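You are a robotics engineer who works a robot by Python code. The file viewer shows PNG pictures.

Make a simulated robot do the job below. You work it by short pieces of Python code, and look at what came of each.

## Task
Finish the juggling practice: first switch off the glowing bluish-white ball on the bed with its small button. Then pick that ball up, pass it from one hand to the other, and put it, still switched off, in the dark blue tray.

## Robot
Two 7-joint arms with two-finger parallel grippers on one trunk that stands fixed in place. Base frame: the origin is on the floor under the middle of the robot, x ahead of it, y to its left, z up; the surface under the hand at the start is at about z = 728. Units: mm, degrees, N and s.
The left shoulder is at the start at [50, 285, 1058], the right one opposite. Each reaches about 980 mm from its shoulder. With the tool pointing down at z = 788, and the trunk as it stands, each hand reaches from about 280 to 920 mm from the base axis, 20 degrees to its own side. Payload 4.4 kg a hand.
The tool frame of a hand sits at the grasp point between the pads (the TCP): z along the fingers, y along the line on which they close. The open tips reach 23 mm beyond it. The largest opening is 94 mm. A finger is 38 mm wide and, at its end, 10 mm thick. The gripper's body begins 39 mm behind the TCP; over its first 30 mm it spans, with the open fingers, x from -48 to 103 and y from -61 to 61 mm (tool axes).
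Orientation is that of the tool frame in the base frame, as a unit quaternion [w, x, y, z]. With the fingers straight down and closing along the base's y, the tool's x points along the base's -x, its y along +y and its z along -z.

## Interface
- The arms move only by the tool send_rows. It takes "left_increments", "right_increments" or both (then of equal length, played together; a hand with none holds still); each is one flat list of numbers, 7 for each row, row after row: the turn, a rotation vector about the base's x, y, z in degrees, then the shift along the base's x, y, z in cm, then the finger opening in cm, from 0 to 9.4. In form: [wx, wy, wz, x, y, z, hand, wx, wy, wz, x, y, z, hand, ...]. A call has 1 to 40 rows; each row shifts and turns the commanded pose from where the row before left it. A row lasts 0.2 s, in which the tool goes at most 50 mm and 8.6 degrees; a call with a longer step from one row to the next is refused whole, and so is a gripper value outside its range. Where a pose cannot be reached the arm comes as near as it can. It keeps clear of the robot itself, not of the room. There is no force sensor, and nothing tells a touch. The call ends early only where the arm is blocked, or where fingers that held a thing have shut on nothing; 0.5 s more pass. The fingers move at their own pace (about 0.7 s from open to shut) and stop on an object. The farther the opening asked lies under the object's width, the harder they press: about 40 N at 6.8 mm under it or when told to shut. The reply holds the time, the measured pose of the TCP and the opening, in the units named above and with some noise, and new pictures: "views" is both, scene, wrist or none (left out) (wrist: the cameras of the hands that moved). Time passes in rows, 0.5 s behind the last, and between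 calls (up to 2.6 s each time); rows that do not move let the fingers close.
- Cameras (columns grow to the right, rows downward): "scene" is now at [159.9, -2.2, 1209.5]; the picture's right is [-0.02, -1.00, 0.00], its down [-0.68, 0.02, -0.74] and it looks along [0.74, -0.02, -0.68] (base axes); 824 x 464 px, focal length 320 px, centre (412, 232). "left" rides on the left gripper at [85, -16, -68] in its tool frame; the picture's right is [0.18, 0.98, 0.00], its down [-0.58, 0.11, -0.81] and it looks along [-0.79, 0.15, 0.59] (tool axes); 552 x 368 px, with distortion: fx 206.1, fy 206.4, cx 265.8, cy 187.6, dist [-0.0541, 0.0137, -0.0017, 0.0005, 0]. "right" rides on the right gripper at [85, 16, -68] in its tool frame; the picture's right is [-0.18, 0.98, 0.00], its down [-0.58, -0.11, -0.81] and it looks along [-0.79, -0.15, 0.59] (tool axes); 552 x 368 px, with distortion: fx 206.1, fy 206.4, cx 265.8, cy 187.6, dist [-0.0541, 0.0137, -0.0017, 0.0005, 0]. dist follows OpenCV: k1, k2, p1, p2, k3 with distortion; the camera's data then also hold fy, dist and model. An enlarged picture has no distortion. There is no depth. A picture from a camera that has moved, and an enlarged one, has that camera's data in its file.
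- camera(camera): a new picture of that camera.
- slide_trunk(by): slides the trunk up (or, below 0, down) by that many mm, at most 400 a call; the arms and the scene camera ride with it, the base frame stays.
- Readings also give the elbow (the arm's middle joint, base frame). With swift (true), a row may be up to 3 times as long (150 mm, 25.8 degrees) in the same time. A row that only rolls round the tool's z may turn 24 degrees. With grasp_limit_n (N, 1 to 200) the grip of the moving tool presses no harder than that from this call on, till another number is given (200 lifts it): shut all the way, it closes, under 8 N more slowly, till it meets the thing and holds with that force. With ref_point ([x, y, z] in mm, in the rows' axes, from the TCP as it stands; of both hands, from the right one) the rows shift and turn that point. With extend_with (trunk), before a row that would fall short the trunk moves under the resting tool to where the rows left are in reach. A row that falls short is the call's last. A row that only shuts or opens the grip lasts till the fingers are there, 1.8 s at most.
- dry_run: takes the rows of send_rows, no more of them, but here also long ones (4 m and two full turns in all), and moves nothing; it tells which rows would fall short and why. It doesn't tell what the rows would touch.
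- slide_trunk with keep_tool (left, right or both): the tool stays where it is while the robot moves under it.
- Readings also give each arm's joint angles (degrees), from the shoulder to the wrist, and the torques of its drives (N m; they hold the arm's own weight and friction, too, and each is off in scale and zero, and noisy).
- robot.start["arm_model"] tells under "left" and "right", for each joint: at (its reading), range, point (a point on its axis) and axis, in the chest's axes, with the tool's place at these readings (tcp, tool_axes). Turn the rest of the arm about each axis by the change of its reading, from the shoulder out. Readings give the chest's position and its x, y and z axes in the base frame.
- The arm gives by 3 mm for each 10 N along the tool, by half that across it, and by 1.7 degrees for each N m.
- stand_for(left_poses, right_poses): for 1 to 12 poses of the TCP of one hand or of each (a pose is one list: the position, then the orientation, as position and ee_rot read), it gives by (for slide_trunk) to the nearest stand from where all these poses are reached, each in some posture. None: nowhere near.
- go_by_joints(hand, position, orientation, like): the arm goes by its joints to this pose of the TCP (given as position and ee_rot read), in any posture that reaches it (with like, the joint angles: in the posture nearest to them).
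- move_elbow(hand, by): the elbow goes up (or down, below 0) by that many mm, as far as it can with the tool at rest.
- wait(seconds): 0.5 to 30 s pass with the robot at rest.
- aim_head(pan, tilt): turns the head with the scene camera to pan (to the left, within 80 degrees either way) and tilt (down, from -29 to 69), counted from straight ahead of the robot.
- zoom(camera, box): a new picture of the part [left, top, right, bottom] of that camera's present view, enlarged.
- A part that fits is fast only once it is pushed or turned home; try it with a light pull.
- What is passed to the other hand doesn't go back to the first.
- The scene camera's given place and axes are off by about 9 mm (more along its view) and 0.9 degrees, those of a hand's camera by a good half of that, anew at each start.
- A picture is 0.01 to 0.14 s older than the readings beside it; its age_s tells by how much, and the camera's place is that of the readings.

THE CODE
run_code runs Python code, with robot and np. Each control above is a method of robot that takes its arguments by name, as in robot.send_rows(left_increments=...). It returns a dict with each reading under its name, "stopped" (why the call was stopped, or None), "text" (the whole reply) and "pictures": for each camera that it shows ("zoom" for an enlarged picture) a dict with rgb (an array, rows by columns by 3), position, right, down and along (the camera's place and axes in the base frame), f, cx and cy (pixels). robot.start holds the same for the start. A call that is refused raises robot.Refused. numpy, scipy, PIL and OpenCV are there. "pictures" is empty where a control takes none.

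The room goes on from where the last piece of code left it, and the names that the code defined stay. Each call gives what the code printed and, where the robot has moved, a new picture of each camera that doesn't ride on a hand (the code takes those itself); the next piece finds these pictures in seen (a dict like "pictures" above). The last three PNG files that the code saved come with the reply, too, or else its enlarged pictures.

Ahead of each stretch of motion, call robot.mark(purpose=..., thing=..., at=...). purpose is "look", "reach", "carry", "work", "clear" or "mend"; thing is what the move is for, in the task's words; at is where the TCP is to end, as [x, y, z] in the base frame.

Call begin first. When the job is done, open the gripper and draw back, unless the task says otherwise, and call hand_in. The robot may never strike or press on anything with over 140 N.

Request:
begin()

```text
The code runs in /workdir/runs/start0.
t: 0.0
left_position: [671.8, 223.0, 1004.2]
left_ee_rot: [-0.001, 0.001, 1.0, 0.0]
left_width: 94.0
left_joint angles: [79.5, 30.4, -58.0, 84.5, 77.3, -115.2, 48.6]
left_joint torques: [30.08, 0.25, 11.54, 3.94, 0.17, -0.01, -0.25]
left_elbow: [417.1, 484.2, 1000.9]
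right_position: [662.6, -261.2, 1013.6]
right_ee_rot: [0.0, 0.0, 1.0, 0.0]
right_width: 93.8
right_joint angles: [86.3, 37.6, -67.9, 86.6, -94.4, 109.6, -132.3]
right_joint torques: [33.48, -1.64, 11.62, 3.16, 0.24, 0.03, -0.01]
right_elbow: [395.7, -527.9, 1043.2]
trunk travel left (down, up): [-137.0, 426.0]
chest position: [0.8, -0.1, 1058.2]
chest axes: [[1.0, 0.0, 0.0], [0.0, 1.0, 0.0], [0.0, 0.0, 1.0]]
head pan, tilt: [-1.4, 42.6]
at 0 s; pictures: scene
```

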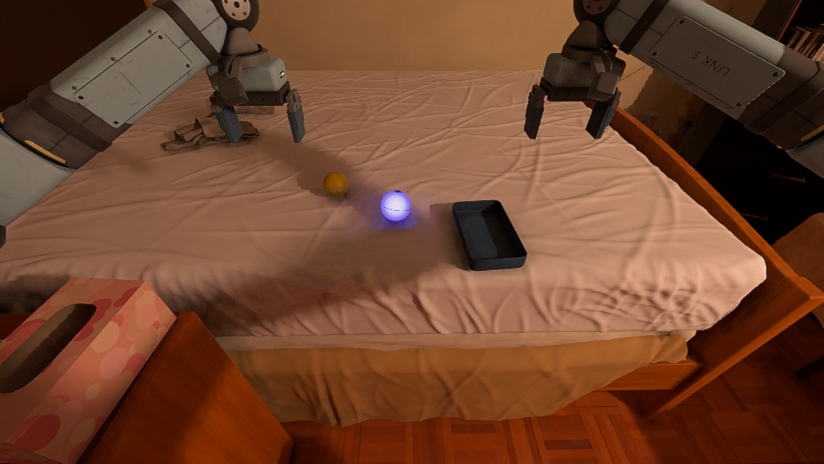

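```python
from PIL import Image
import cv2
print(robot.start.keys())
print(robot.start['arm_model'])
def save(p,n,s=1):
    im=Image.fromarray(p['rgb'])
    if s!=1: im=im.resize((int(im.width*s),int(im.height*s)),Image.LANCZOS)
    im.save(n)
def info(p): return {k:v for k,v in p.items() if k!='rgb'}
z=robot.zoom(camera='scene',box=[350,170,445,240])
zb=z['pictures']['zoom'];print(info(zb),zb['rgb'].shape)
save(zb,'zb.png')
L0=robot.camera(camera='left')['pictures']['left'];R0=robot.camera(camera='right')['pictures']['right']
print(info(L0),info(R0))
save(L0,'l.png',2);save(R0,'r.png',2)
S0=robot.start['pictures']['scene'];print(info(S0))
```

```text
dict_keys(['stopped', 'text', 't', 'left_position', 'left_ee_rot', 'left_width', 'left_joint angles', 'left_joint torques', 'left_elbow', 'right_position', 'right_ee_rot', 'right_width', 'right_joint angles', 'right_joint torques', 'right_elbow', 'trunk travel left (down, up)', 'chest position', 'chest axes', 'head pan, tilt', 'pictures', 'arm_model'])
{'left': {'at': [79.48, 30.44, -58.0, 84.47, 77.27, -115.17, 48.6], 'range': [[-66.0, 170.0], [-23.0, 147.0], [-147.0, 147.0], [2.0, 144.0], [-164.0, 164.0], [-115.0, 115.0], [-172.0, 172.0]], 'point': [[50.0, 209.4, 0.0], [50.0, 285.0, 0.0], [156.8, 348.8, -19.8], [416.4, 483.2, -57.3], [508.9, 407.7, -6.8], [671.7, 223.1, 108.8], [671.7, 223.1, 53.8]], 'axis': [[0.0, -1.0, 0.0], [0.1827, 0.0, 0.9832], [-0.8477, -0.5066, 0.1575], [0.109, -0.4568, -0.8828], [-0.5985, 0.6789, -0.4252], [-0.7501, -0.6613, -0.0001], [0.0, -0.0001, 1.0]], 'slides': [False, False, False, False, False, False, False], 'tcp': [671.7, 223.1, -53.2], 'tool_axes': [[-1.0, -0.0001, 0.0], [-0.0001, 1.0, 0.0001], [0.0, 0.0001, -1.0]]}, 'right': {'at': [86.26, 37.61, -67.89, 86.6, -94.36, 109.58, -132.34],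 'range': [[-66.0, 170.0], [-23.0, 147.0], [-147.0, 147.0], [2.0, 144.0], [-164.0, 164.0], [-115.0, 115.0], [-172.0, 172.0]], 'point': [[50.0, -209.4, 0.0], [50.0, -285.0, 0.0], [149.6, -361.9, -6.5], [393.8, -526.7, -14.9], [490.1, -450.6, 26.5], [662.7, -261.2, 117.7], [662.7, -261.2, 62.7]], 'axis': [[0.0, -1.0, 0.0], [-0.0652, 0.0, -0.9979], [0.7904, -0.6103, -0.0517], [-0.1688, -0.2982, 0.9394], [0.6347, 0.6963, 0.3351], [-0.7391, 0.6736, 0.0001], [0.0, 0.0001, -1.0]], 'slides': [False, False, False, False, False, False, False], 'tcp': [662.7, -261.2, -44.3], 'tool_axes': [[-1.0, 0.0001, 0.0], [0.0001, 1.0, 0.0001], [0.0, 0.0001, -1.0]]}}
{'position': array([ 159.9,   -2.2, 1209.5]), 'right': array([-0.0241, -0.9997,  0.    ]), 'down': array([-0.6769,  0.0163, -0.7359]), 'along': array([ 0.7357, -0.0177, -0.6771]), 'f': 2121.8, 'cx': 508.1, 'cy': 411.0, 'age_s': 0.02} (464, 824, 3)
{'position': array([ 586.2,  206.8, 1073. ]), 'right': array([-0.1841,  0.9829,  0.0012]), 'down': array([0.5823, 0.1082, 0.8057]), 'along': array([ 0.7918,  0.149 , -0.5923]), 'f': 206.1, 'cx': 265.8, 'cy': 187.6, 'fy': 206.4, 'dist': array([-0.0541,  0.0137, -0.0017,  0.0005,  0.    ]), 'model': 'radial', 'age_s': 0.022} {'position': array([ 577.7, -245.4, 1081.7]), 'right': array([1.858e-01, 9.826e-01, 8.000e-04]), 'down': array([ 0.5804, -0.1104,  0.8068]), 'along': array([ 0.7928, -0.1495, -0.5908]), 'f': 206.1, 'cx': 265.8, 'cy': 187.6, 'fy': 206.4, 'dist': array([-0.0541,  0.0137, -0.0017,  0.0005,  0.    ]), 'model': 'radial', 'age_s': 0.04}
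{'position': array([ 159.9,   -2.2, 1209.5]), 'right': array([-0.0241, -0.9997,  0.    ]), 'down': array([-0.6769,  0.0163, -0.7359]), 'along': array([ 0.7357, -0.0177, -0.6771]), 'f': 320.1, 'cx': 412.0, 'cy': 232.0, 'age_s': 0.02}
at 0 s; pictures: zb.png, l.png, r.png
```

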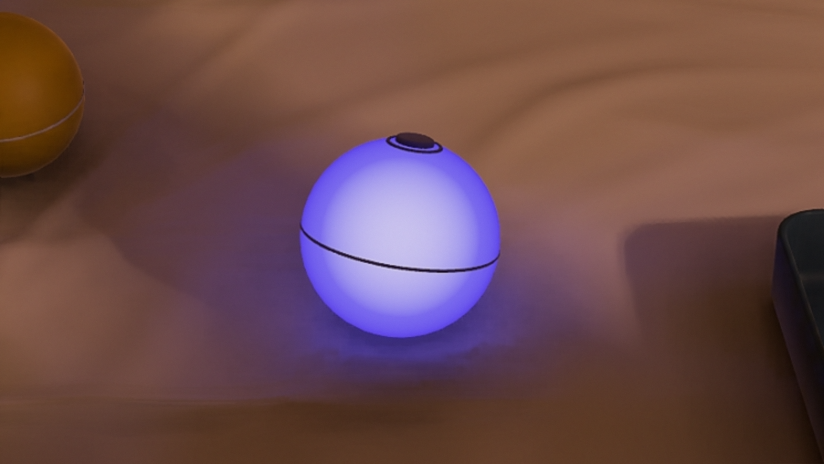

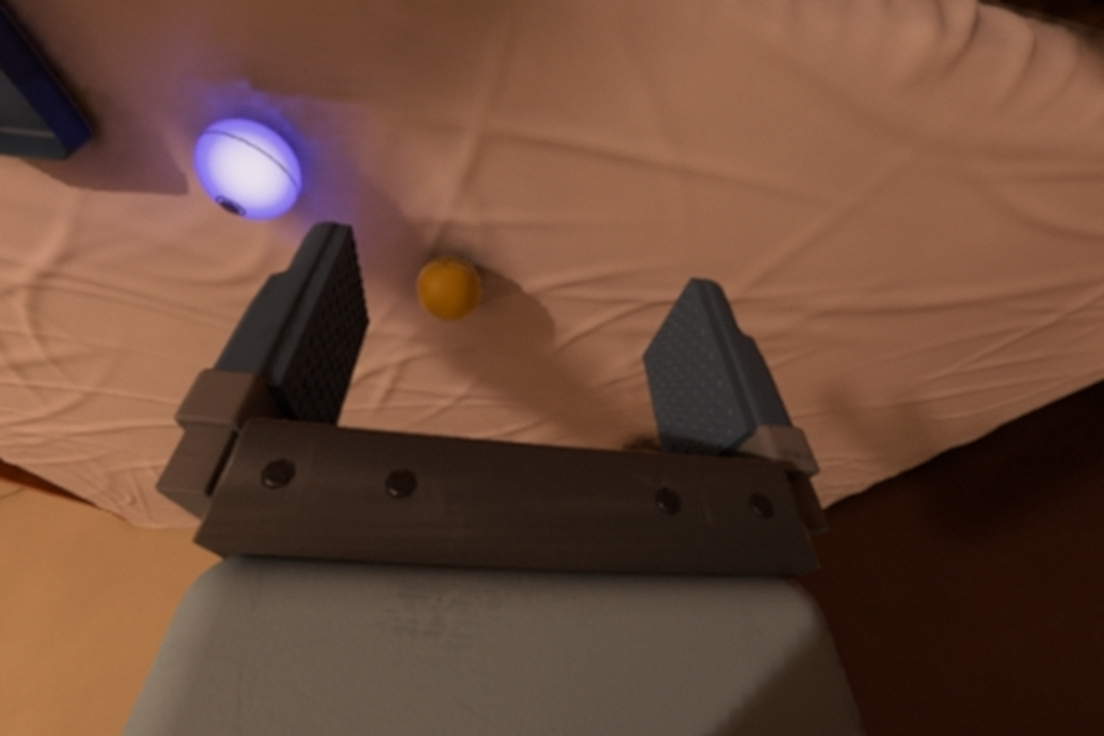

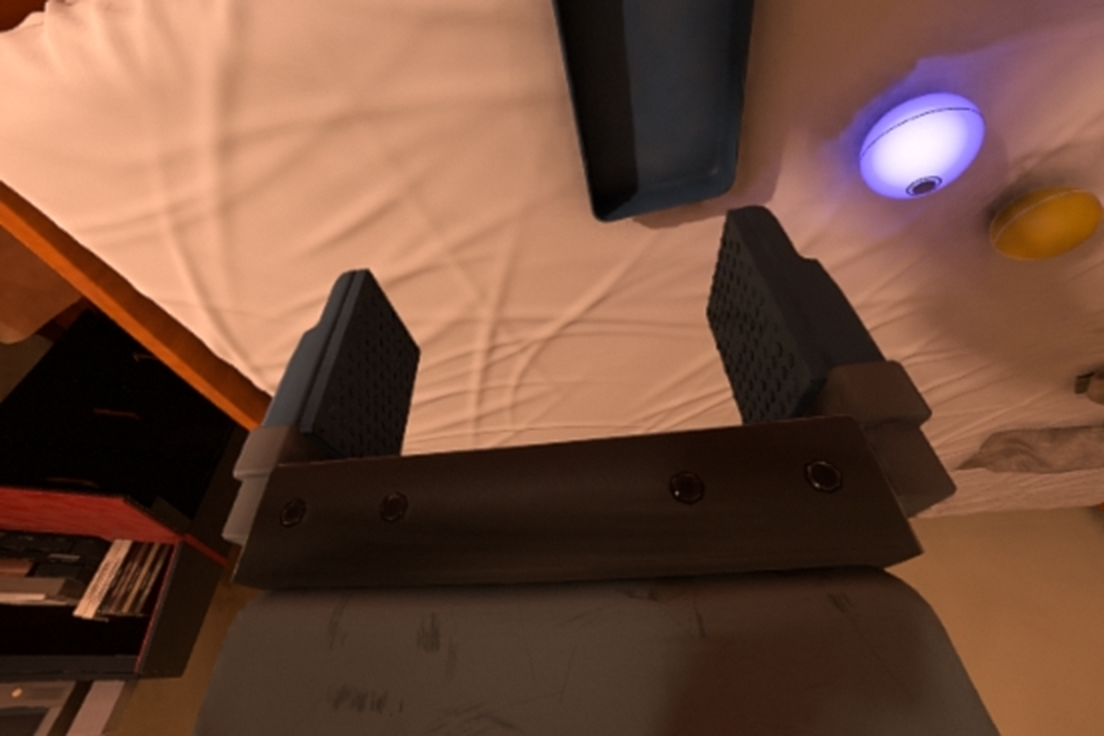

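```python
zl=robot.zoom(camera='left',box=[78,52,170,116])['pictures']['zoom']
zr=robot.zoom(camera='right',box=[415,40,507,104])['pictures']['zoom']
zt=robot.zoom(camera='scene',box=[420,185,560,285])['pictures']['zoom']
for p in (zl,zr,zt): print(info(p),p['rgb'].shape)
save(zl,'zl.png');save(zr,'zr.png');save(zt,'zt.png')
```

```text
{'position': array([ 586.2,  206.8, 1073. ]), 'right': array([-0.1841,  0.9829,  0.0012]), 'down': array([0.5823, 0.1082, 0.8057]), 'along': array([ 0.7918,  0.149 , -0.5923]), 'f': 1112.3, 'cx': 1071.2, 'cy': 763.9, 'age_s': 0.022} (372, 552, 3)
{'position': array([ 577.7, -245.4, 1081.7]), 'right': array([1.858e-01, 9.826e-01, 8.000e-04]), 'down': array([ 0.5804, -0.1104,  0.8068]), 'along': array([ 0.7928, -0.1495, -0.5908]), 'f': 1119.4, 'cx': -830.4, 'cy': 838.0, 'age_s': 0.04} (372, 552, 3)
{'position': array([ 159.9,   -2.2, 1209.5]), 'right': array([-0.0241, -0.9997,  0.    ]), 'down': array([-0.6769,  0.0163, -0.7359]), 'along': array([ 0.7357, -0.0177, -0.6771]), 'f': 1485.2, 'cx': 50.1, 'cy': 218.1, 'age_s': 0.02} (464, 824, 3)
at 0 s; pictures: zl.png, zr.png, zt.png
```

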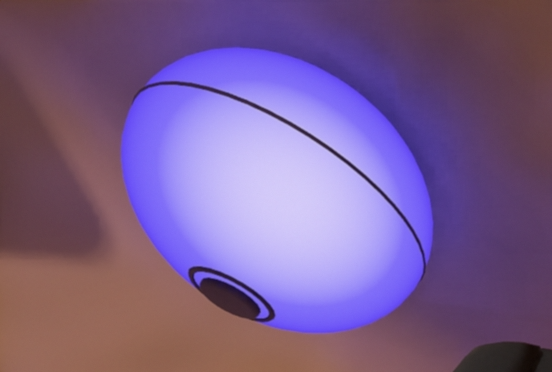

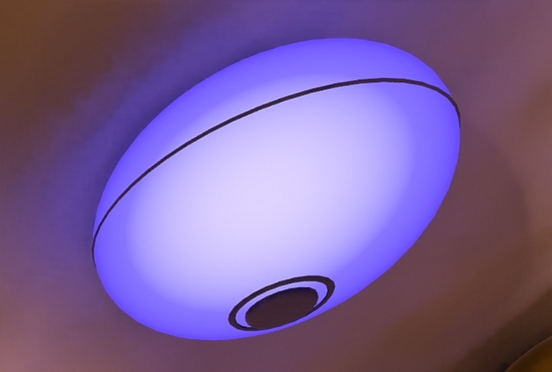

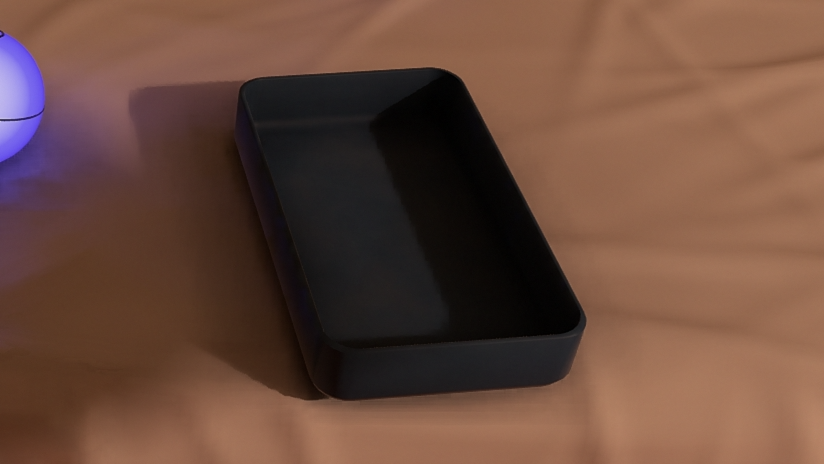

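```python
from scipy.optimize import least_squares
from scipy.spatial.transform import Rotation as Rot
def ray(p,u,v):
    u=np.atleast_1d(np.array(u,float));v=np.atleast_1d(np.array(v,float))
    if 'dist' in p:
        K=np.array([[p['f'],0,p['cx']],[0,p['fy'],p['cy']],[0,0,1.]])
        n=cv2.undistortPoints(np.stack([u,v],1)[:,None,:],K,np.array(p['dist']))[:,0,:]
        x,y=n[:,0],n[:,1]
    else:
        x=(u-p['cx'])/p['f'];y=(v-p['cy'])/p['f']
    d=x[:,None]*p['right']+y[:,None]*p['down']+p['along']
    d/=np.linalg.norm(d,axis=1)[:,None]
    return d if len(d)>1 else d[0]
def proj(p,X):
    X=np.atleast_2d(X)-p['position']
    x=X@p['right'];y=X@p['down'];z=X@p['along']
    if 'dist' in p:
        K=np.array([[p['f'],0,p['cx']],[0,p['fy'],p['cy']],[0,0,1.]])
        return cv2.projectPoints(np.stack([x,y,z],1),np.zeros(3),np.zeros(3),K,np.array(p['dist']))[0][:,0,:]
    return np.stack([p['cx']+p['f']*x/z,p['cy']+p['f']*y/z],1)
def tri(os,ds):
    A=np.zeros((3,3));b=np.zeros(3)
    for o,d in zip(os,ds):
        M=np.eye(3)-np.outer(d,d);A+=M;b+=M@o
    X=np.linalg.solve(A,b)
    return X,[np.round((np.eye(3)-np.outer(d,d))@(o-X),1) for o,d in zip(os,ds)]
def cone(ds):
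    # fit axis, half-angle
    w=np.ones(len(ds),bool)
    for it in range(5):
        n=np.linalg.lstsq(ds[w],np.ones(w.sum()),rcond=None)[0]
        c=1/np.linalg.norm(n);a=n*c
        r=np.arccos(np.clip(ds@a,-1,1))-np.arccos(c)
        w=np.abs(r)<2.0*r[w].std()
    return a,np.arccos(c),r[w].std()
def outline(p):
    im=p['rgb'].astype(int)
    m=((im[...,2]>205)).astype(np.uint8)
    m=cv2.morphologyEx(m,cv2.MORPH_CLOSE,np.ones((9,9),np.uint8))
    cs,_=cv2.findContours(m,cv2.RETR_EXTERNAL,cv2.CHAIN_APPROX_NONE)
    c=max(cs,key=cv2.contourArea)[:,0,:]
    return c
cones=[]
for p in (zb,zl,zr):
    c=outline(p); a,h,s=cone(ray(p,c[:,0],c[:,1])); cones.append((a,h)); print(a,np.degrees(h),np.degrees(s),proj(p,p['position']+a))
os=[p['position'] for p in (zb,zl,zr)]
C,res=tri(os,[c[0] for c in cones]);print(C,res)
for o,c in zip(os,cones): print('R',np.linalg.norm(C-o)*np.sin(c[1]),np.linalg.norm(C-o))
bt=[(415.5,139.5),(229,299),(282,310)]
B,res=tri(os,[ray(p,*b) for p,b in zip((zb,zl,zr),bt)]);print(B,res,B-C,np.linalg.norm(B-C))
```

```text
[ 0.78863966  0.031796   -0.61403298] 2.647930981867527 0.007228631198457132 [[399.83018674 237.39150643]]
[ 0.47141396 -0.45211337 -0.75720696] 4.878781898718909 0.00953351035376761 [[286.68915006 196.98847706]]
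[ 0.42516663  0.57754064 -0.69690756] 4.390702945575682 0.007791879840956592 [[261.06344641 197.14543525]]
[775.92092952  22.12333449 749.052074  ] [array([ -9.3,   0.1, -11.9]), array([ 7.4, -4.4,  7.3]), array([1.9, 4.3, 4.7])]
R 35.54853500917122 769.4710538864642
R 35.58235274527927 418.3799238061116
R 36.031949515372446 470.6537092881326
[788.07087831  16.11178265 783.53555787] [array([ -8.8,  -0.4, -12.5]), array([ 6.7, -3.5,  7.4]), array([2.1, 3.9, 5.1])] [12.14994879 -6.01155184 34.48348387] 37.052269443213454
at 0 s; pictures: none, as the robot has not moved
```

```python
zsl=robot.zoom(camera='scene',box=[190,50,330,150])['pictures']['zoom']
zsr=robot.zoom(camera='scene',box=[505,50,645,150])['pictures']['zoom']
zlf=robot.zoom(camera='left',box=[90,90,420,260])['pictures']['zoom']
save(zsl,'zsl.png',1.5);save(zsr,'zsr.png',1.5);save(zlf,'zlf.png',2)
for p in (zsl,zsr,zlf): print(info(p),p['rgb'].shape)
```

```text
{'position': array([ 159.9,   -2.2, 1209.5]), 'right': array([-0.0241, -0.9997,  0.    ]), 'down': array([-0.6769,  0.0163, -0.7359]), 'along': array([ 0.7357, -0.0177, -0.6771]), 'f': 1485.2, 'cx': 1117.3, 'cy': 844.5, 'age_s': 0.02} (464, 824, 3)
{'position': array([ 159.9,   -2.2, 1209.5]), 'right': array([-0.0241, -0.9997,  0.    ]), 'down': array([-0.6769,  0.0163, -0.7359]), 'along': array([ 0.7357, -0.0177, -0.6771]), 'f': 1485.2, 'cx': -344.3, 'cy': 844.5, 'age_s': 0.02} (464, 824, 3)
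{'position': array([ 586.2,  206.8, 1073. ]), 'right': array([-0.1841,  0.9829,  0.0012]), 'down': array([0.5823, 0.1082, 0.8057]), 'along': array([ 0.7918,  0.149 , -0.5923]), 'f': 332.0, 'cx': 295.2, 'cy': 206.6, 'age_s': 0.022} (372, 552, 3)
at 0 s; pictures: zsl.png, zsr.png, zlf.png
```

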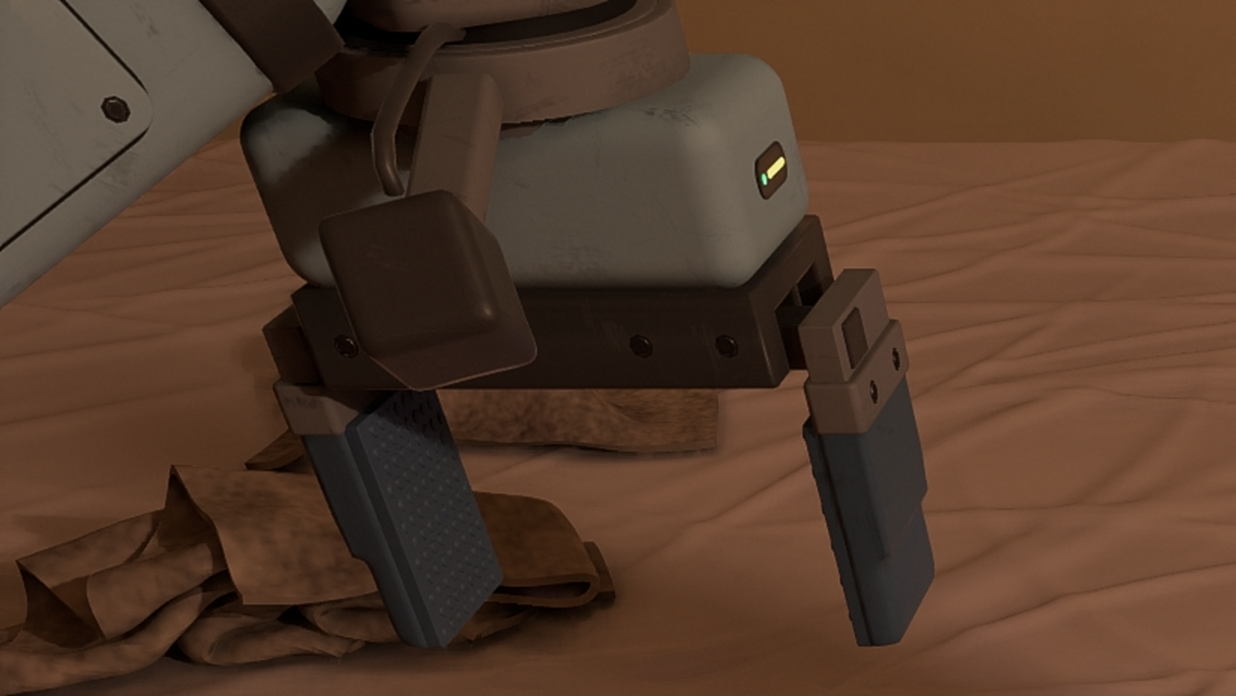

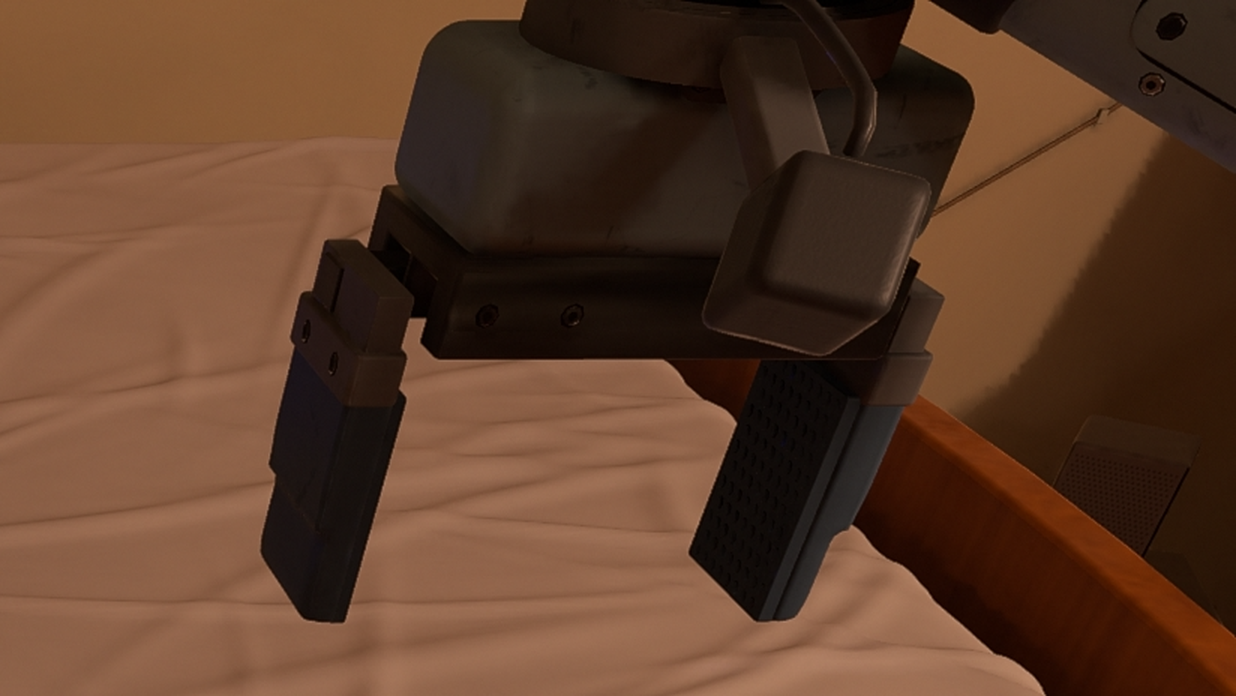

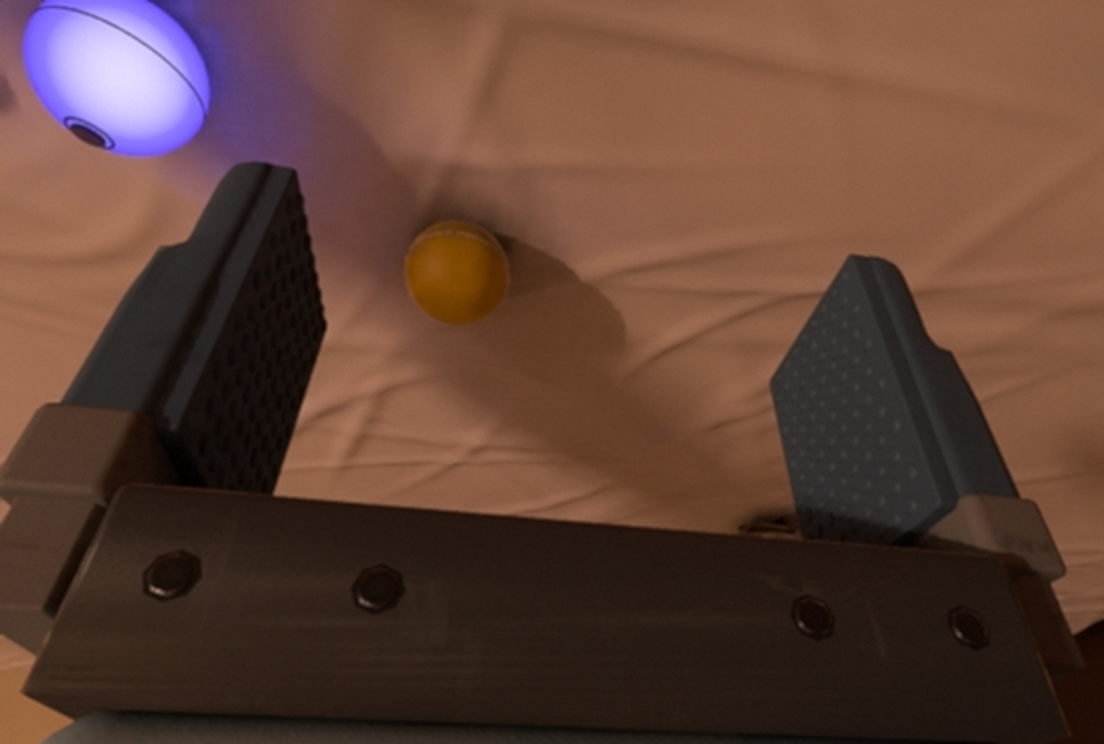

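```python
def R_of(q): return Rot.from_quat([q[1],q[2],q[3],q[0]])
def q_of(R):
    q=R.as_quat();return [float(q[3]),float(q[0]),float(q[1]),float(q[2])]
st=robot.start
PL=np.array([671.8,223.0,1004.7]);RL=Rot.from_matrix(np.diag([-1,1,-1.]));PR=np.array([662.7,-261.2,1013.7]);RR=RL
cor=np.array([[19,47,23],[-19,47,23],[19,-47,23],[-19,-47,23.]])
print(proj(zsl,PL+RL.apply(cor))*1.5);print(proj(zsr,PR+RR.apply(cor))*1.5);print(proj(zlf,PL+RL.apply(cor))*2)
zrf=robot.zoom(camera='right',box=[130,80,430,250])['pictures']['zoom']
print(proj(zrf,PR+RR.apply(cor))*2)
zo=robot.zoom(camera='scene',box=[290,150,385,220])['pictures']['zoom']
zro=robot.zoom(camera='right',box=[460,80,552,144])['pictures']['zoom']
save(zrf,'zrf.png',2);save(zo,'zo.png');save(zro,'zro.png')
```

```text
[[440.354658   563.80629721]
 [500.54412036 494.08147555]
 [851.87825123 559.43836155]
 [890.6434277  490.15314287]]
[[362.13848314 521.31146079]
 [312.48739022 453.25498238]
 [770.16530527 517.04613034]
 [699.44369388 449.42220343]]
[[874.61037985 253.57521048]
 [784.41764304 386.81722632]
 [313.39830202 165.63773106]
 [341.28224683 332.98210759]]
[[807.80880083 176.3719982 ]
 [776.25920784 362.92719741]
 [184.33999567 276.07481964]
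 [284.83637605 423.99508174]]
at 0 s; pictures: zrf.png, zo.png, zro.png
```

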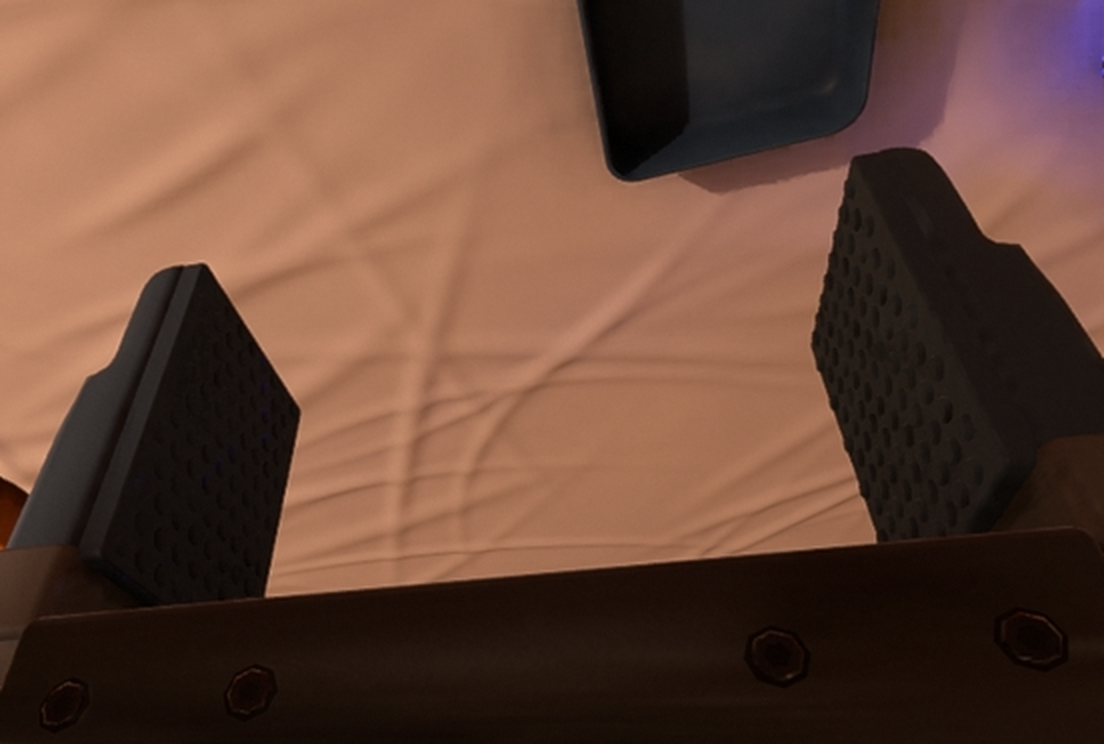

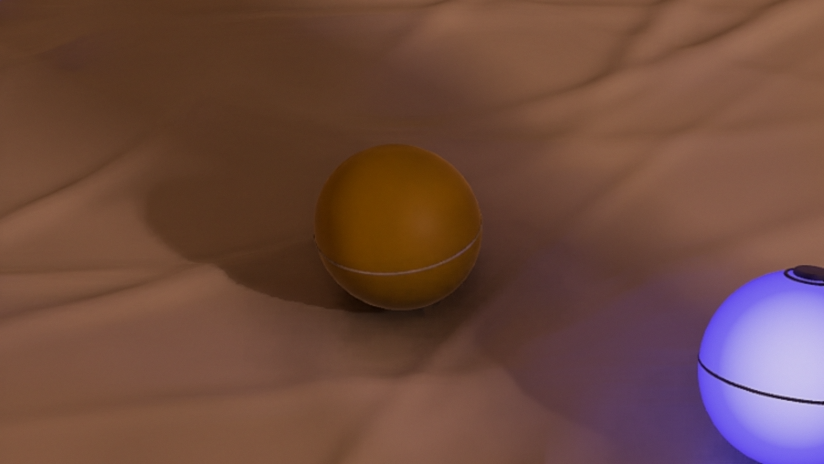

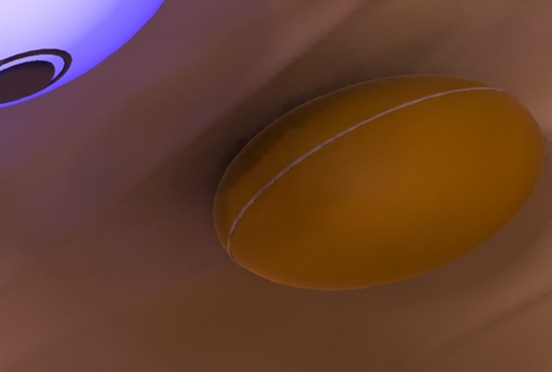

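```python
def corr(p,x):
    # x: 6 params in camera axes (shift mm, rotation deg)
    M=np.stack([p['right'],p['down'],p['along']],1)
    M2=M@Rot.from_rotvec(np.radians(x[3:])).as_matrix()
    q=dict(p);q['position']=p['position']+M@x[:3];q['right'],q['down'],q['along']=M2.T
    return q
fing=[('s',zsl,PL,np.array([[443,647],[503,577],[858,645],[np.nan,np.nan]])/1.5),
      ('s',zsr,PR,np.array([[345,622],[np.nan,np.nan],[759,621],[689,552]])/1.5),
      ('l',zlf,PL,np.array([[850,255],[770,384],[295,168],[326,328]])/2),
      ('r',zrf,PR,np.array([[852,157],[812,346],[205,263],[300,412]])/2)]
oc={'s':(zo,np.array([[315,226],[398,144],[482,228],[400,310],[339,168],[457,168],[458,286],[340,286]])),
    'l':(zlf,np.array([[405,271],[456,221],[510,274],[459,324]])/2),
    'r':(zro,np.array([[214,215],[330,290],[545,148],[425,74],[300,106],[450,260],[240,266],[515,96]]))}
bc={'s':(zb,outline(zb)[::25]),'l':(zl,outline(zl)[::35]),'r':(zr,outline(zr)[::40])}
btn={'s':(zb,bt[0]),'l':(zl,bt[1]),'r':(zr,bt[2])}
extra_ball=[];extra_btn=[];extra_pts=[]
def resid(v):
    X={'s':v[0:6],'l':v[6:12],'r':v[12:18]};C=v[18:21];R=v[21];O=v[22:25];Ro=v[25];B=v[26:29];w,h,t=v[29:32]
    r=[X['s'][:3]/[6,6,10],X['s'][3:]/0.8,X['l'][:3]/3.5,X['l'][3:]/0.45,X['r'][:3]/3.5,X['r'][3:]/0.45,[(w-18.5)/1,(h-47)/0.4,(t-23)/0.6]]
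    cc=np.array([[w,h,t],[-w,h,t],[w,-h,t],[-w,-h,t]])
    for k,p,P,uv in fing:
        e=(proj(corr(p,X[k]),P+RL.apply(cc))-uv).ravel();r.append(e[~np.isnan(e)]/(2 if k=='s' else 1))
    for k,p,uv in [(k,)+bc[k] for k in bc]+extra_ball:
        q=corr(p,X[k]);d=ray(q,uv[:,0],uv[:,1]);r.append((np.linalg.norm(np.cross(C-q['position'],d),axis=1)-R)/0.7)
    for k in oc:
        p,uv=oc[k];q=corr(p,X[k]);d=ray(q,uv[:,0],uv[:,1]);r.append((np.linalg.norm(np.cross(O-q['position'],d),axis=1)-Ro)/0.9)
    for k,p,uv in [(k,)+btn[k] for k in btn]+extra_btn:
        q=corr(p,X[k]);r.append(np.cross(B-q['position'],ray(q,*uv))/0.7)
    for k,p,P,uv,s in extra_pts:
        r.append((proj(corr(p,X[k]),P)-uv).ravel()/s)
    return np.concatenate(r)
v0=np.r_[np.zeros(18),775,20,763,35,850,180,760,32,787,14,797,18.5,47,23]
sol=least_squares(resid,v0);v=sol.x
sd=np.sqrt(np.diag(np.linalg.inv(sol.jac.T@sol.jac)))
np.set_printoptions(precision=2,suppress=True,linewidth=150)
print(sol.cost,len(sol.fun));print(v[:18].reshape(3,6));print(v[18:]);print(sd[18:])
C=v[18:21];B=v[26:29];n=(B-C)/np.linalg.norm(B-C);print(n,np.linalg.norm(B-C),np.degrees(np.arccos(n[2])))
# tray
q=corr(zt,v[0:6]);qr=corr(zrf,v[12:18])
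for a,b in [((243,82),(858/2,122/2)),((452,71),(613/2,178/2))]:
    print(tri([q['position'],qr['position']],[ray(q,*a),ray(qr,*b)]))
def onz(q,u,vv,z):
    d=ray(q,u,vv);return q['position']+d*(z-q['position'][2])/d[2]
for zz in (765,770,775):
    print(zz,[onz(q,*a,zz) for a in [(243,82),(452,71),(584,328),(330,346)]])
print([onz(q,*a,728) for a in [(345,400),(550,385)]])
```

```text
90.97668391647683 150
[[  2.51 -10.64  -1.15   1.08  -0.01  -0.48]
 [  3.82   1.11  -2.2    0.19  -0.16  -0.01]
 [ -4.67   1.46   2.74  -0.18   0.06   0.22]]
[780.08  20.07 757.18  35.37 879.96 179.55 754.21  32.29 792.77  13.92 791.52  18.43  47.51  23.13]
[2.1  0.48 2.29 0.17 3.28 1.26 3.15 0.28 2.1  0.63 2.18 0.19 0.25 0.58]
[ 0.34 -0.17  0.93] 37.12611255904853 22.32302325118372
(array([ 791.77, -119.88,  757.65]), [array([-0., -0., -0.]), array([0., 0., 0.])])
(array([ 800.94, -232.51,  756.51]), [array([0.5, 0.7, 0.4]), array([-0.5, -0.7, -0.4])])
765 [array([ 781.77, -118.06,  765.  ]), array([ 790.27, -227.87,  765.  ]), array([ 604.3 , -243.09,  765.  ]), array([ 595.14, -133.07,  765.  ])]
770 [array([ 774.97, -116.81,  770.  ]), array([ 783.39, -225.41,  770.  ]), array([ 599.46, -240.46,  770.  ]), array([ 590.41, -131.65,  770.  ])]
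775 [array([ 768.18, -115.56,  775.  ]), array([ 776.5 , -222.95,  775.  ]), array([ 594.63, -237.83,  775.  ]), array([ 585.68, -130.24,  775.  ])]
[array([ 597.65, -144.93,  728.  ]), array([ 605.25, -237.32,  728.  ])]
at 0 s; pictures: none, as the robot has not moved
```

```python
last=dict(robot.start)
def pose(h): return np.array(last[h+'_position'],float),R_of(last[h+'_ee_rot']),last[h+'_width']
def unit(a): a=np.array(a,float);return a/np.linalg.norm(a)
def frame(z,x):
    z=unit(z);x=np.array(x,float);x=unit(x-z*(x@z));return Rot.from_matrix(np.stack([x,np.cross(z,x),z],1))
def sm(t): t=np.clip(t,0,1);return t*t*(3-2*t)
def bez(P,s):
    P=[np.array(p,float) for p in P]
    while len(P)>1: P=[(1-s)*a+s*b for a,b in zip(P[:-1],P[1:])]
    return P[0]
def slerp(A,B_,s): return Rot.from_rotvec((B_*A.inv()).as_rotvec()*s)*A
def path(p0,R0,w0,p1,R1,w1,N,via=(),rs=(0,1),ws=(0,1)):
    out=[]
    for i in range(1,N+1):
        t=i/N
        out.append((bez([p0,*via,p1],sm(t)),slerp(R0,R1,sm((t-rs[0])/(rs[1]-rs[0]))),w0+(w1-w0)*np.clip((t-ws[0])/(ws[1]-ws[0]),0,1)))
    return out
def rows(p0,R0,pts):
    r=[]
    for p,R,w in pts:
        r+=list(np.degrees((R*R0.inv()).as_rotvec()))+list((p-p0)/10)+[min(max(w,0),94)/10];p0,R0=p,R
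    return [float(a) for a in r]
def mx(r):
    a=np.array(r).reshape(-1,7);return np.linalg.norm(a[:,:3],axis=1).max(),np.linalg.norm(a[:,3:6],axis=1).max()*10
def send(**k):
    r=robot.send_rows(**k);last.update(r);print(r['text']);return r
nh=unit(n+[0,0,1]);Rp=frame(-nh,[-1,0,0]);Ppre=B+nh*(23+40)
zg=unit([0,-np.sin(np.radians(12)),-np.cos(np.radians(12))]);Rg=frame(zg,[-1,0,0]);Pg=C-9*zg
H=np.array([700,-50,930.]);a=np.radians(77)
zA=np.array([0,-np.sin(a),-np.cos(a)]);RA=frame(zA,[-1,0,0]);zB=np.array([0,np.sin(a),-np.cos(a)]);RB=frame(zB,[0,0,1])
T=np.array([701,-184,762.]);zT=unit([0,np.sin(np.radians(20)),-np.cos(np.radians(20))]);RT=frame(zT,[0,1,0])
p0,R0_,w0=pose('left')
print(robot.dry_run(left_increments=rows(p0,R0_,path(p0,R0_,w0,Ppre,Rp,0,10)+[(B+nh*20,Rp,0),(Pg,Rg,94),(H-9*zA,RA,94)]))['text'])
p0,R0_,w0=pose('right')
print(robot.dry_run(right_increments=rows(p0,R0_,[(H-90*zB,RB,94),(H-9*zB,RB,94),(T-9*zT,RT,94)]))['text'])
print(Ppre)
```

```text
left hand would fall short: row 9, 10, 11 (row 9: joint 4 at its end (1 is at the shoulder); short by 8.0 mm and 0.0 degrees; another posture of the arm reaches the last pose; with extend_with the robot looks for a place from which the rows are in reach)
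every row is in reach
[803.74   8.61 853.33]
at 0 s; pictures: scene
```

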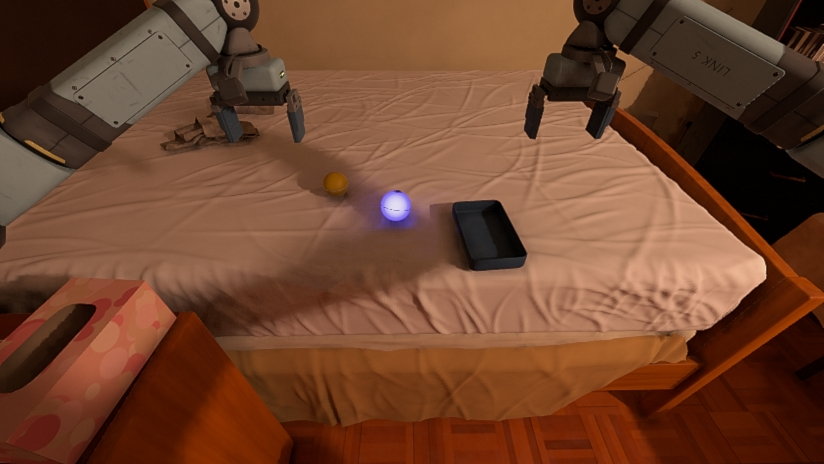

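```python
az=unit([n[0],n[1],0])
def lean(d): return az*np.sin(np.radians(d))+np.array([0,0,np.cos(np.radians(d))])
Rp=frame(-lean(3),[-1,0,0]);Ppre=B+az*5+lean(7)*30+lean(3)*23
p0,R0_,w0=pose('left')
r=rows(p0,R0_,path(p0,R0_,w0,Ppre,Rp,0,13,via=[np.array([775,35,945.])],ws=(0.1,0.7)))
print(Ppre,mx(r));d=robot.dry_run(left_increments=r);print(d['text'])
if 'every row' in d['text']:
    robot.mark(purpose='reach',thing='small button of the glowing ball',at=[float(a) for a in Ppre])
    o=send(left_increments=r,views='wrist');L1=o['pictures']['left'];save(L1,'l.png',2)
    u=proj(corr(L1,v[6:12]),C)[0];print(u,proj(corr(L1,v[6:12]),B))
    zl1=robot.zoom(camera='left',box=[int(u[0]-105),max(0,int(u[1]-60)),int(u[0]+105),max(0,int(u[1]-60))+140])['pictures']['zoom'];save(zl1,'zl1.png',2)
    zs1=robot.zoom(camera='scene',box=[325,135,465,235])['pictures']['zoom'];save(zs1,'zs1.png',1.5)
```

```text
[801.64   9.62 844.26] (np.float64(0.3340668583562122), np.float64(37.356110671496396))
every row is in reach
t: 3.0
left_position: [801.2, 12.2, 846.4]
left_ee_rot: [-0.021, -0.001, 1.0, 0.009]
left_width: 0.0
left_joint angles: [84.0, -7.6, -79.4, 25.8, 77.5, -92.1, 33.2]
left_joint torques: [35.43, -1.43, 6.86, 4.63, -0.05, 0.05, -0.15]
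left_elbow: [462.4, 209.3, 1016.4]
right_position: [662.6, -261.1, 1013.7]
right_ee_rot: [0.0, 0.0, 1.0, 0.0]
right_width: 93.8
right_joint angles: [86.4, 37.6, -67.8, 86.5, -94.3, 109.8, -132.3]
right_joint torques: [33.24, -0.72, 11.87, 3.3, 0.28, 0.0, 0.0]
right_elbow: [395.0, -527.1, 1038.5]
left joints allow a turn about the tool's z of: [200.0, -140.0]
trunk travel left (down, up): [-137.0, 426.0]
chest position: [-0.5, -1.1, 1055.4]
chest axes: [[1.0, 0.0, 0.0], [0.0, 1.0, -0.0002], [0.0, 0.0002, 1.0]]
head pan, tilt: [-1.4, 42.6]
[275.45  74.35] [[265.46 112.68]]
at 3 s; pictures: scene, l.png, zl1.png, zs1.png
```

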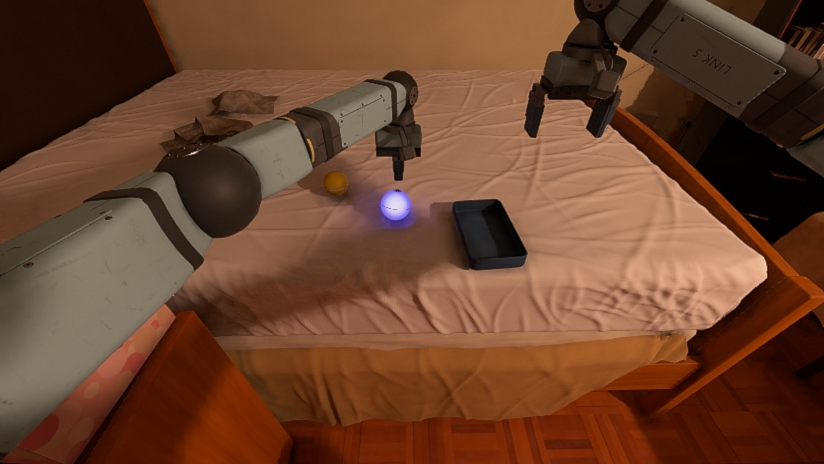

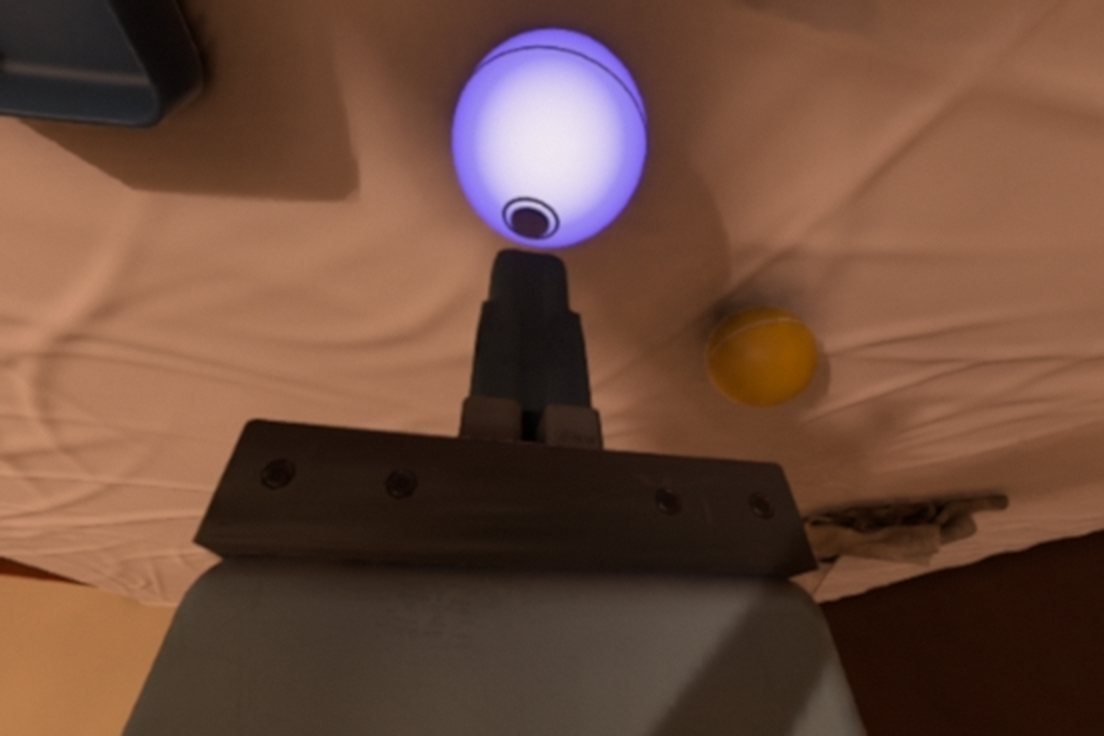

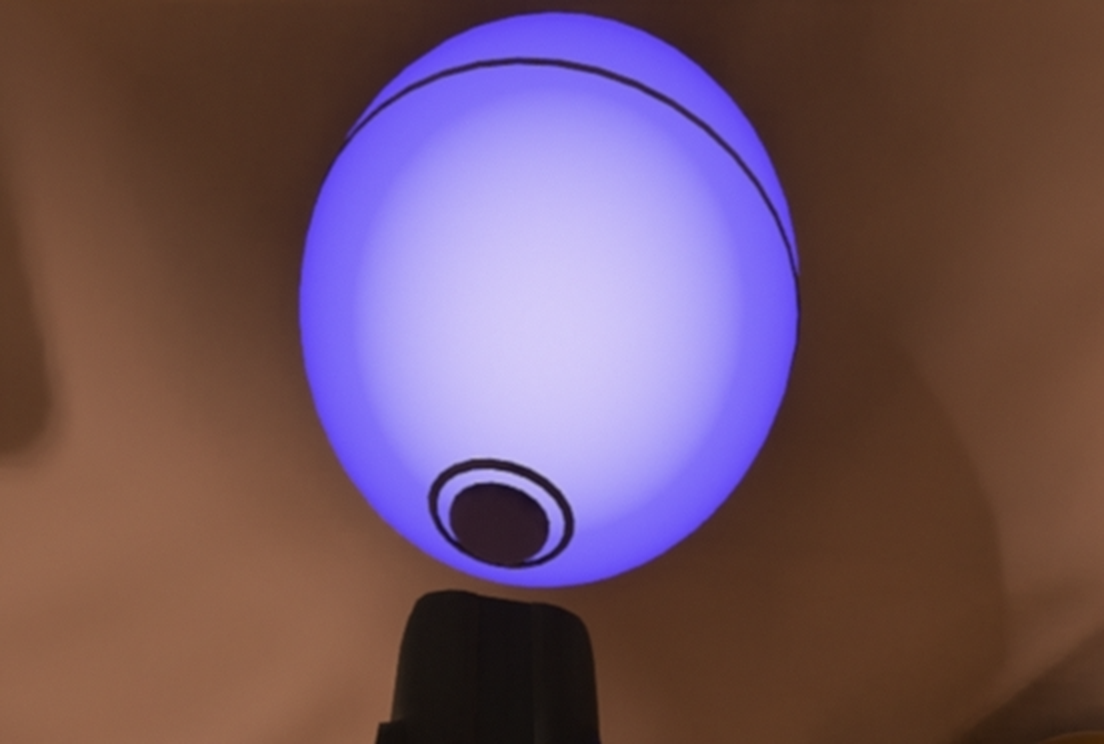

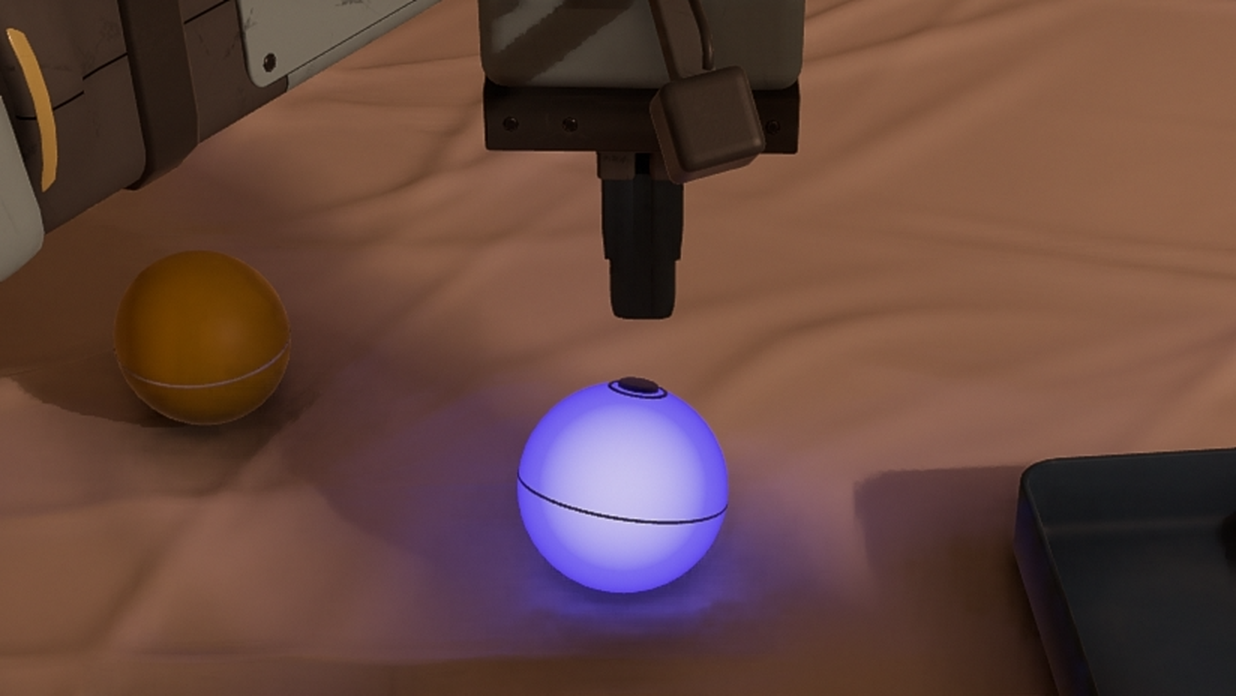

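```python
o=robot.camera(camera='left');print(o['text']);last.update(o)
print(info(zl1)['position'],L1['position'],o['pictures']['left']['position'])
p0,R0_,w0=pose('left')
extra_ball[:]=[('l',zl1,outline(zl1)[::25]),('s',zs1,outline(zs1)[::25])]
extra_btn[:]=[('l',zl1,(499.5/2,524/2)),('s',zs1,(638/1.5,384.5/1.5))]
tip=p0+R0_.apply([18.5,0,23])
extra_pts[:]=[('s',zs1,tip,np.array([642,319])/1.5,2),('l',zl1,tip,np.array([505,598])/2,3)]
sol=least_squares(resid,v);v=sol.x
sd=np.sqrt(np.diag(np.linalg.inv(sol.jac.T@sol.jac)))
print(sol.cost,len(sol.fun));print(v[:18].reshape(3,6));print(v[18:]);print(sd[18:])
C=v[18:21];B=v[26:29];Rb=v[21];n=(B-C)/np.linalg.norm(B-C);print(n,np.linalg.norm(B-C),np.degrees(np.arccos(n[2])))
zz=robot.zoom(camera='left',box=[235,92,295,132])['pictures']['zoom']
im=(255*(zz['rgb']/255.)**0.5).astype(np.uint8);Image.fromarray(im).resize((1104,744),Image.LANCZOS).save('b1.png')
zz=robot.zoom(camera='scene',box=[383,182,413,199])['pictures']['zoom']
im=(255*(zz['rgb']/255.)**0.5).astype(np.uint8);Image.fromarray(im).save('b2.png')
```

```text
taken
[717.9  -7.1 917.8] [717.9  -7.1 917.8] [717.9  -7.1 917.8]
116.39629128203921 207
[[  0.17 -11.03  -1.28   1.06   0.21  -0.44]
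 [  4.44   1.17  -1.9    0.14  -0.34   0.01]
 [ -4.45   1.58   2.93  -0.18  -0.03   0.22]]
[780.42  19.43 757.13  35.35 880.56 178.73 753.98  32.29 792.73  13.45 791.56  18.38  47.38  22.89]
[0.63 0.27 0.99 0.1  1.18 0.71 1.41 0.22 0.87 0.41 1.13 0.18 0.24 0.47]
[ 0.33 -0.16  0.93] 37.050820675218404 21.68925558599822
at 3 s; pictures: b1.png, b2.png
```

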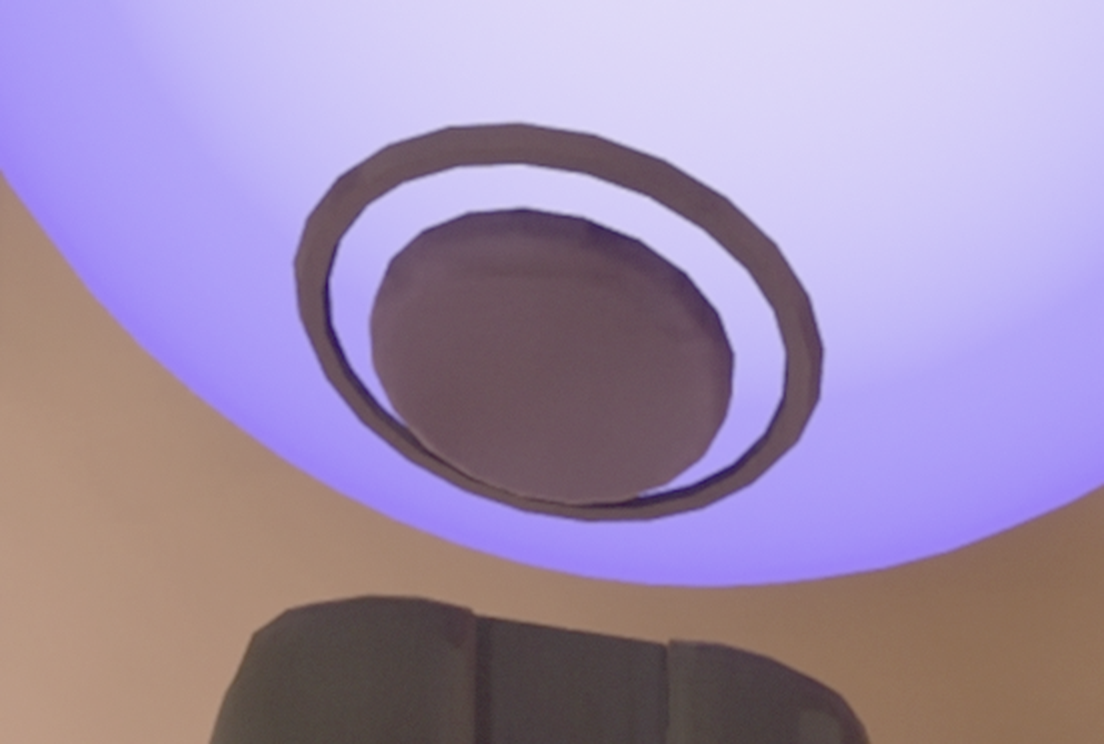

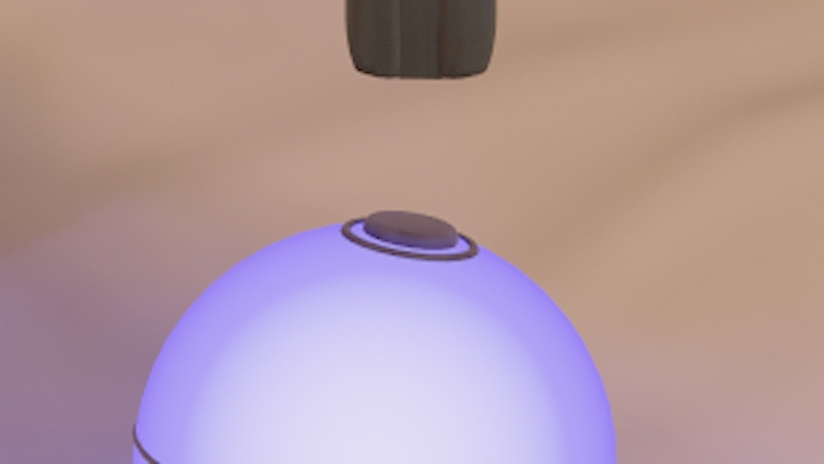

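```python
p0,R0_,w0=pose('left')
Pc=np.array([799.1,15.0,816.9]);dn=-lean(6)
pts=[(p0+(Pc-dn*4-p0)*s,R0_,0) for s in (0.25,0.62,0.88,1)]+[(Pc+dn*s,R0_,0) for s in (-2,0,1.5,3,3.8)]
robot.mark(purpose='work',thing='small button of the glowing ball',at=[float(a) for a in pts[-1][0]])
o=send(left_increments=rows(p0,R0_,pts),views='wrist');save(o['pictures']['left'],'l.png',2)
zs2=robot.zoom(camera='scene',box=[350,160,445,230])['pictures']['zoom'];save(zs2,'zs2.png')
```

```text
t: 4.9
left_position: [799.9, 11.0, 816.8]
left_ee_rot: [-0.019, -0.002, 1.0, 0.01]
left_width: 0.0
left_joint angles: [82.1, -8.0, -82.0, 24.8, 78.8, -89.3, 32.7]
left_joint torques: [30.81, -2.01, 5.37, 2.29, 0.03, -0.03, -0.34]
left_elbow: [463.8, 206.9, 1004.3]
right_position: [662.1, -261.9, 1015.0]
right_ee_rot: [0.001, 0.0, 1.0, 0.0]
right_width: 93.8
right_joint angles: [86.2, 37.6, -67.9, 86.6, -94.4, 109.6, -132.3]
right_joint torques: [33.11, -1.07, 11.66, 3.26, 0.21, 0.01, 0.0]
right_elbow: [394.3, -527.3, 1041.0]
left joints allow a turn about the tool's z of: [200.0, -140.0]
trunk travel left (down, up): [-137.0, 426.0]
chest position: [-0.5, 1.3, 1058.3]
chest axes: [[1.0, 0.0, 0.0009], [0.0, 1.0, 0.0], [-0.0009, 0.0, 1.0]]
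head pan, tilt: [-1.4, 42.6]
at 5 s; pictures: scene, l.png, zs2.png
```

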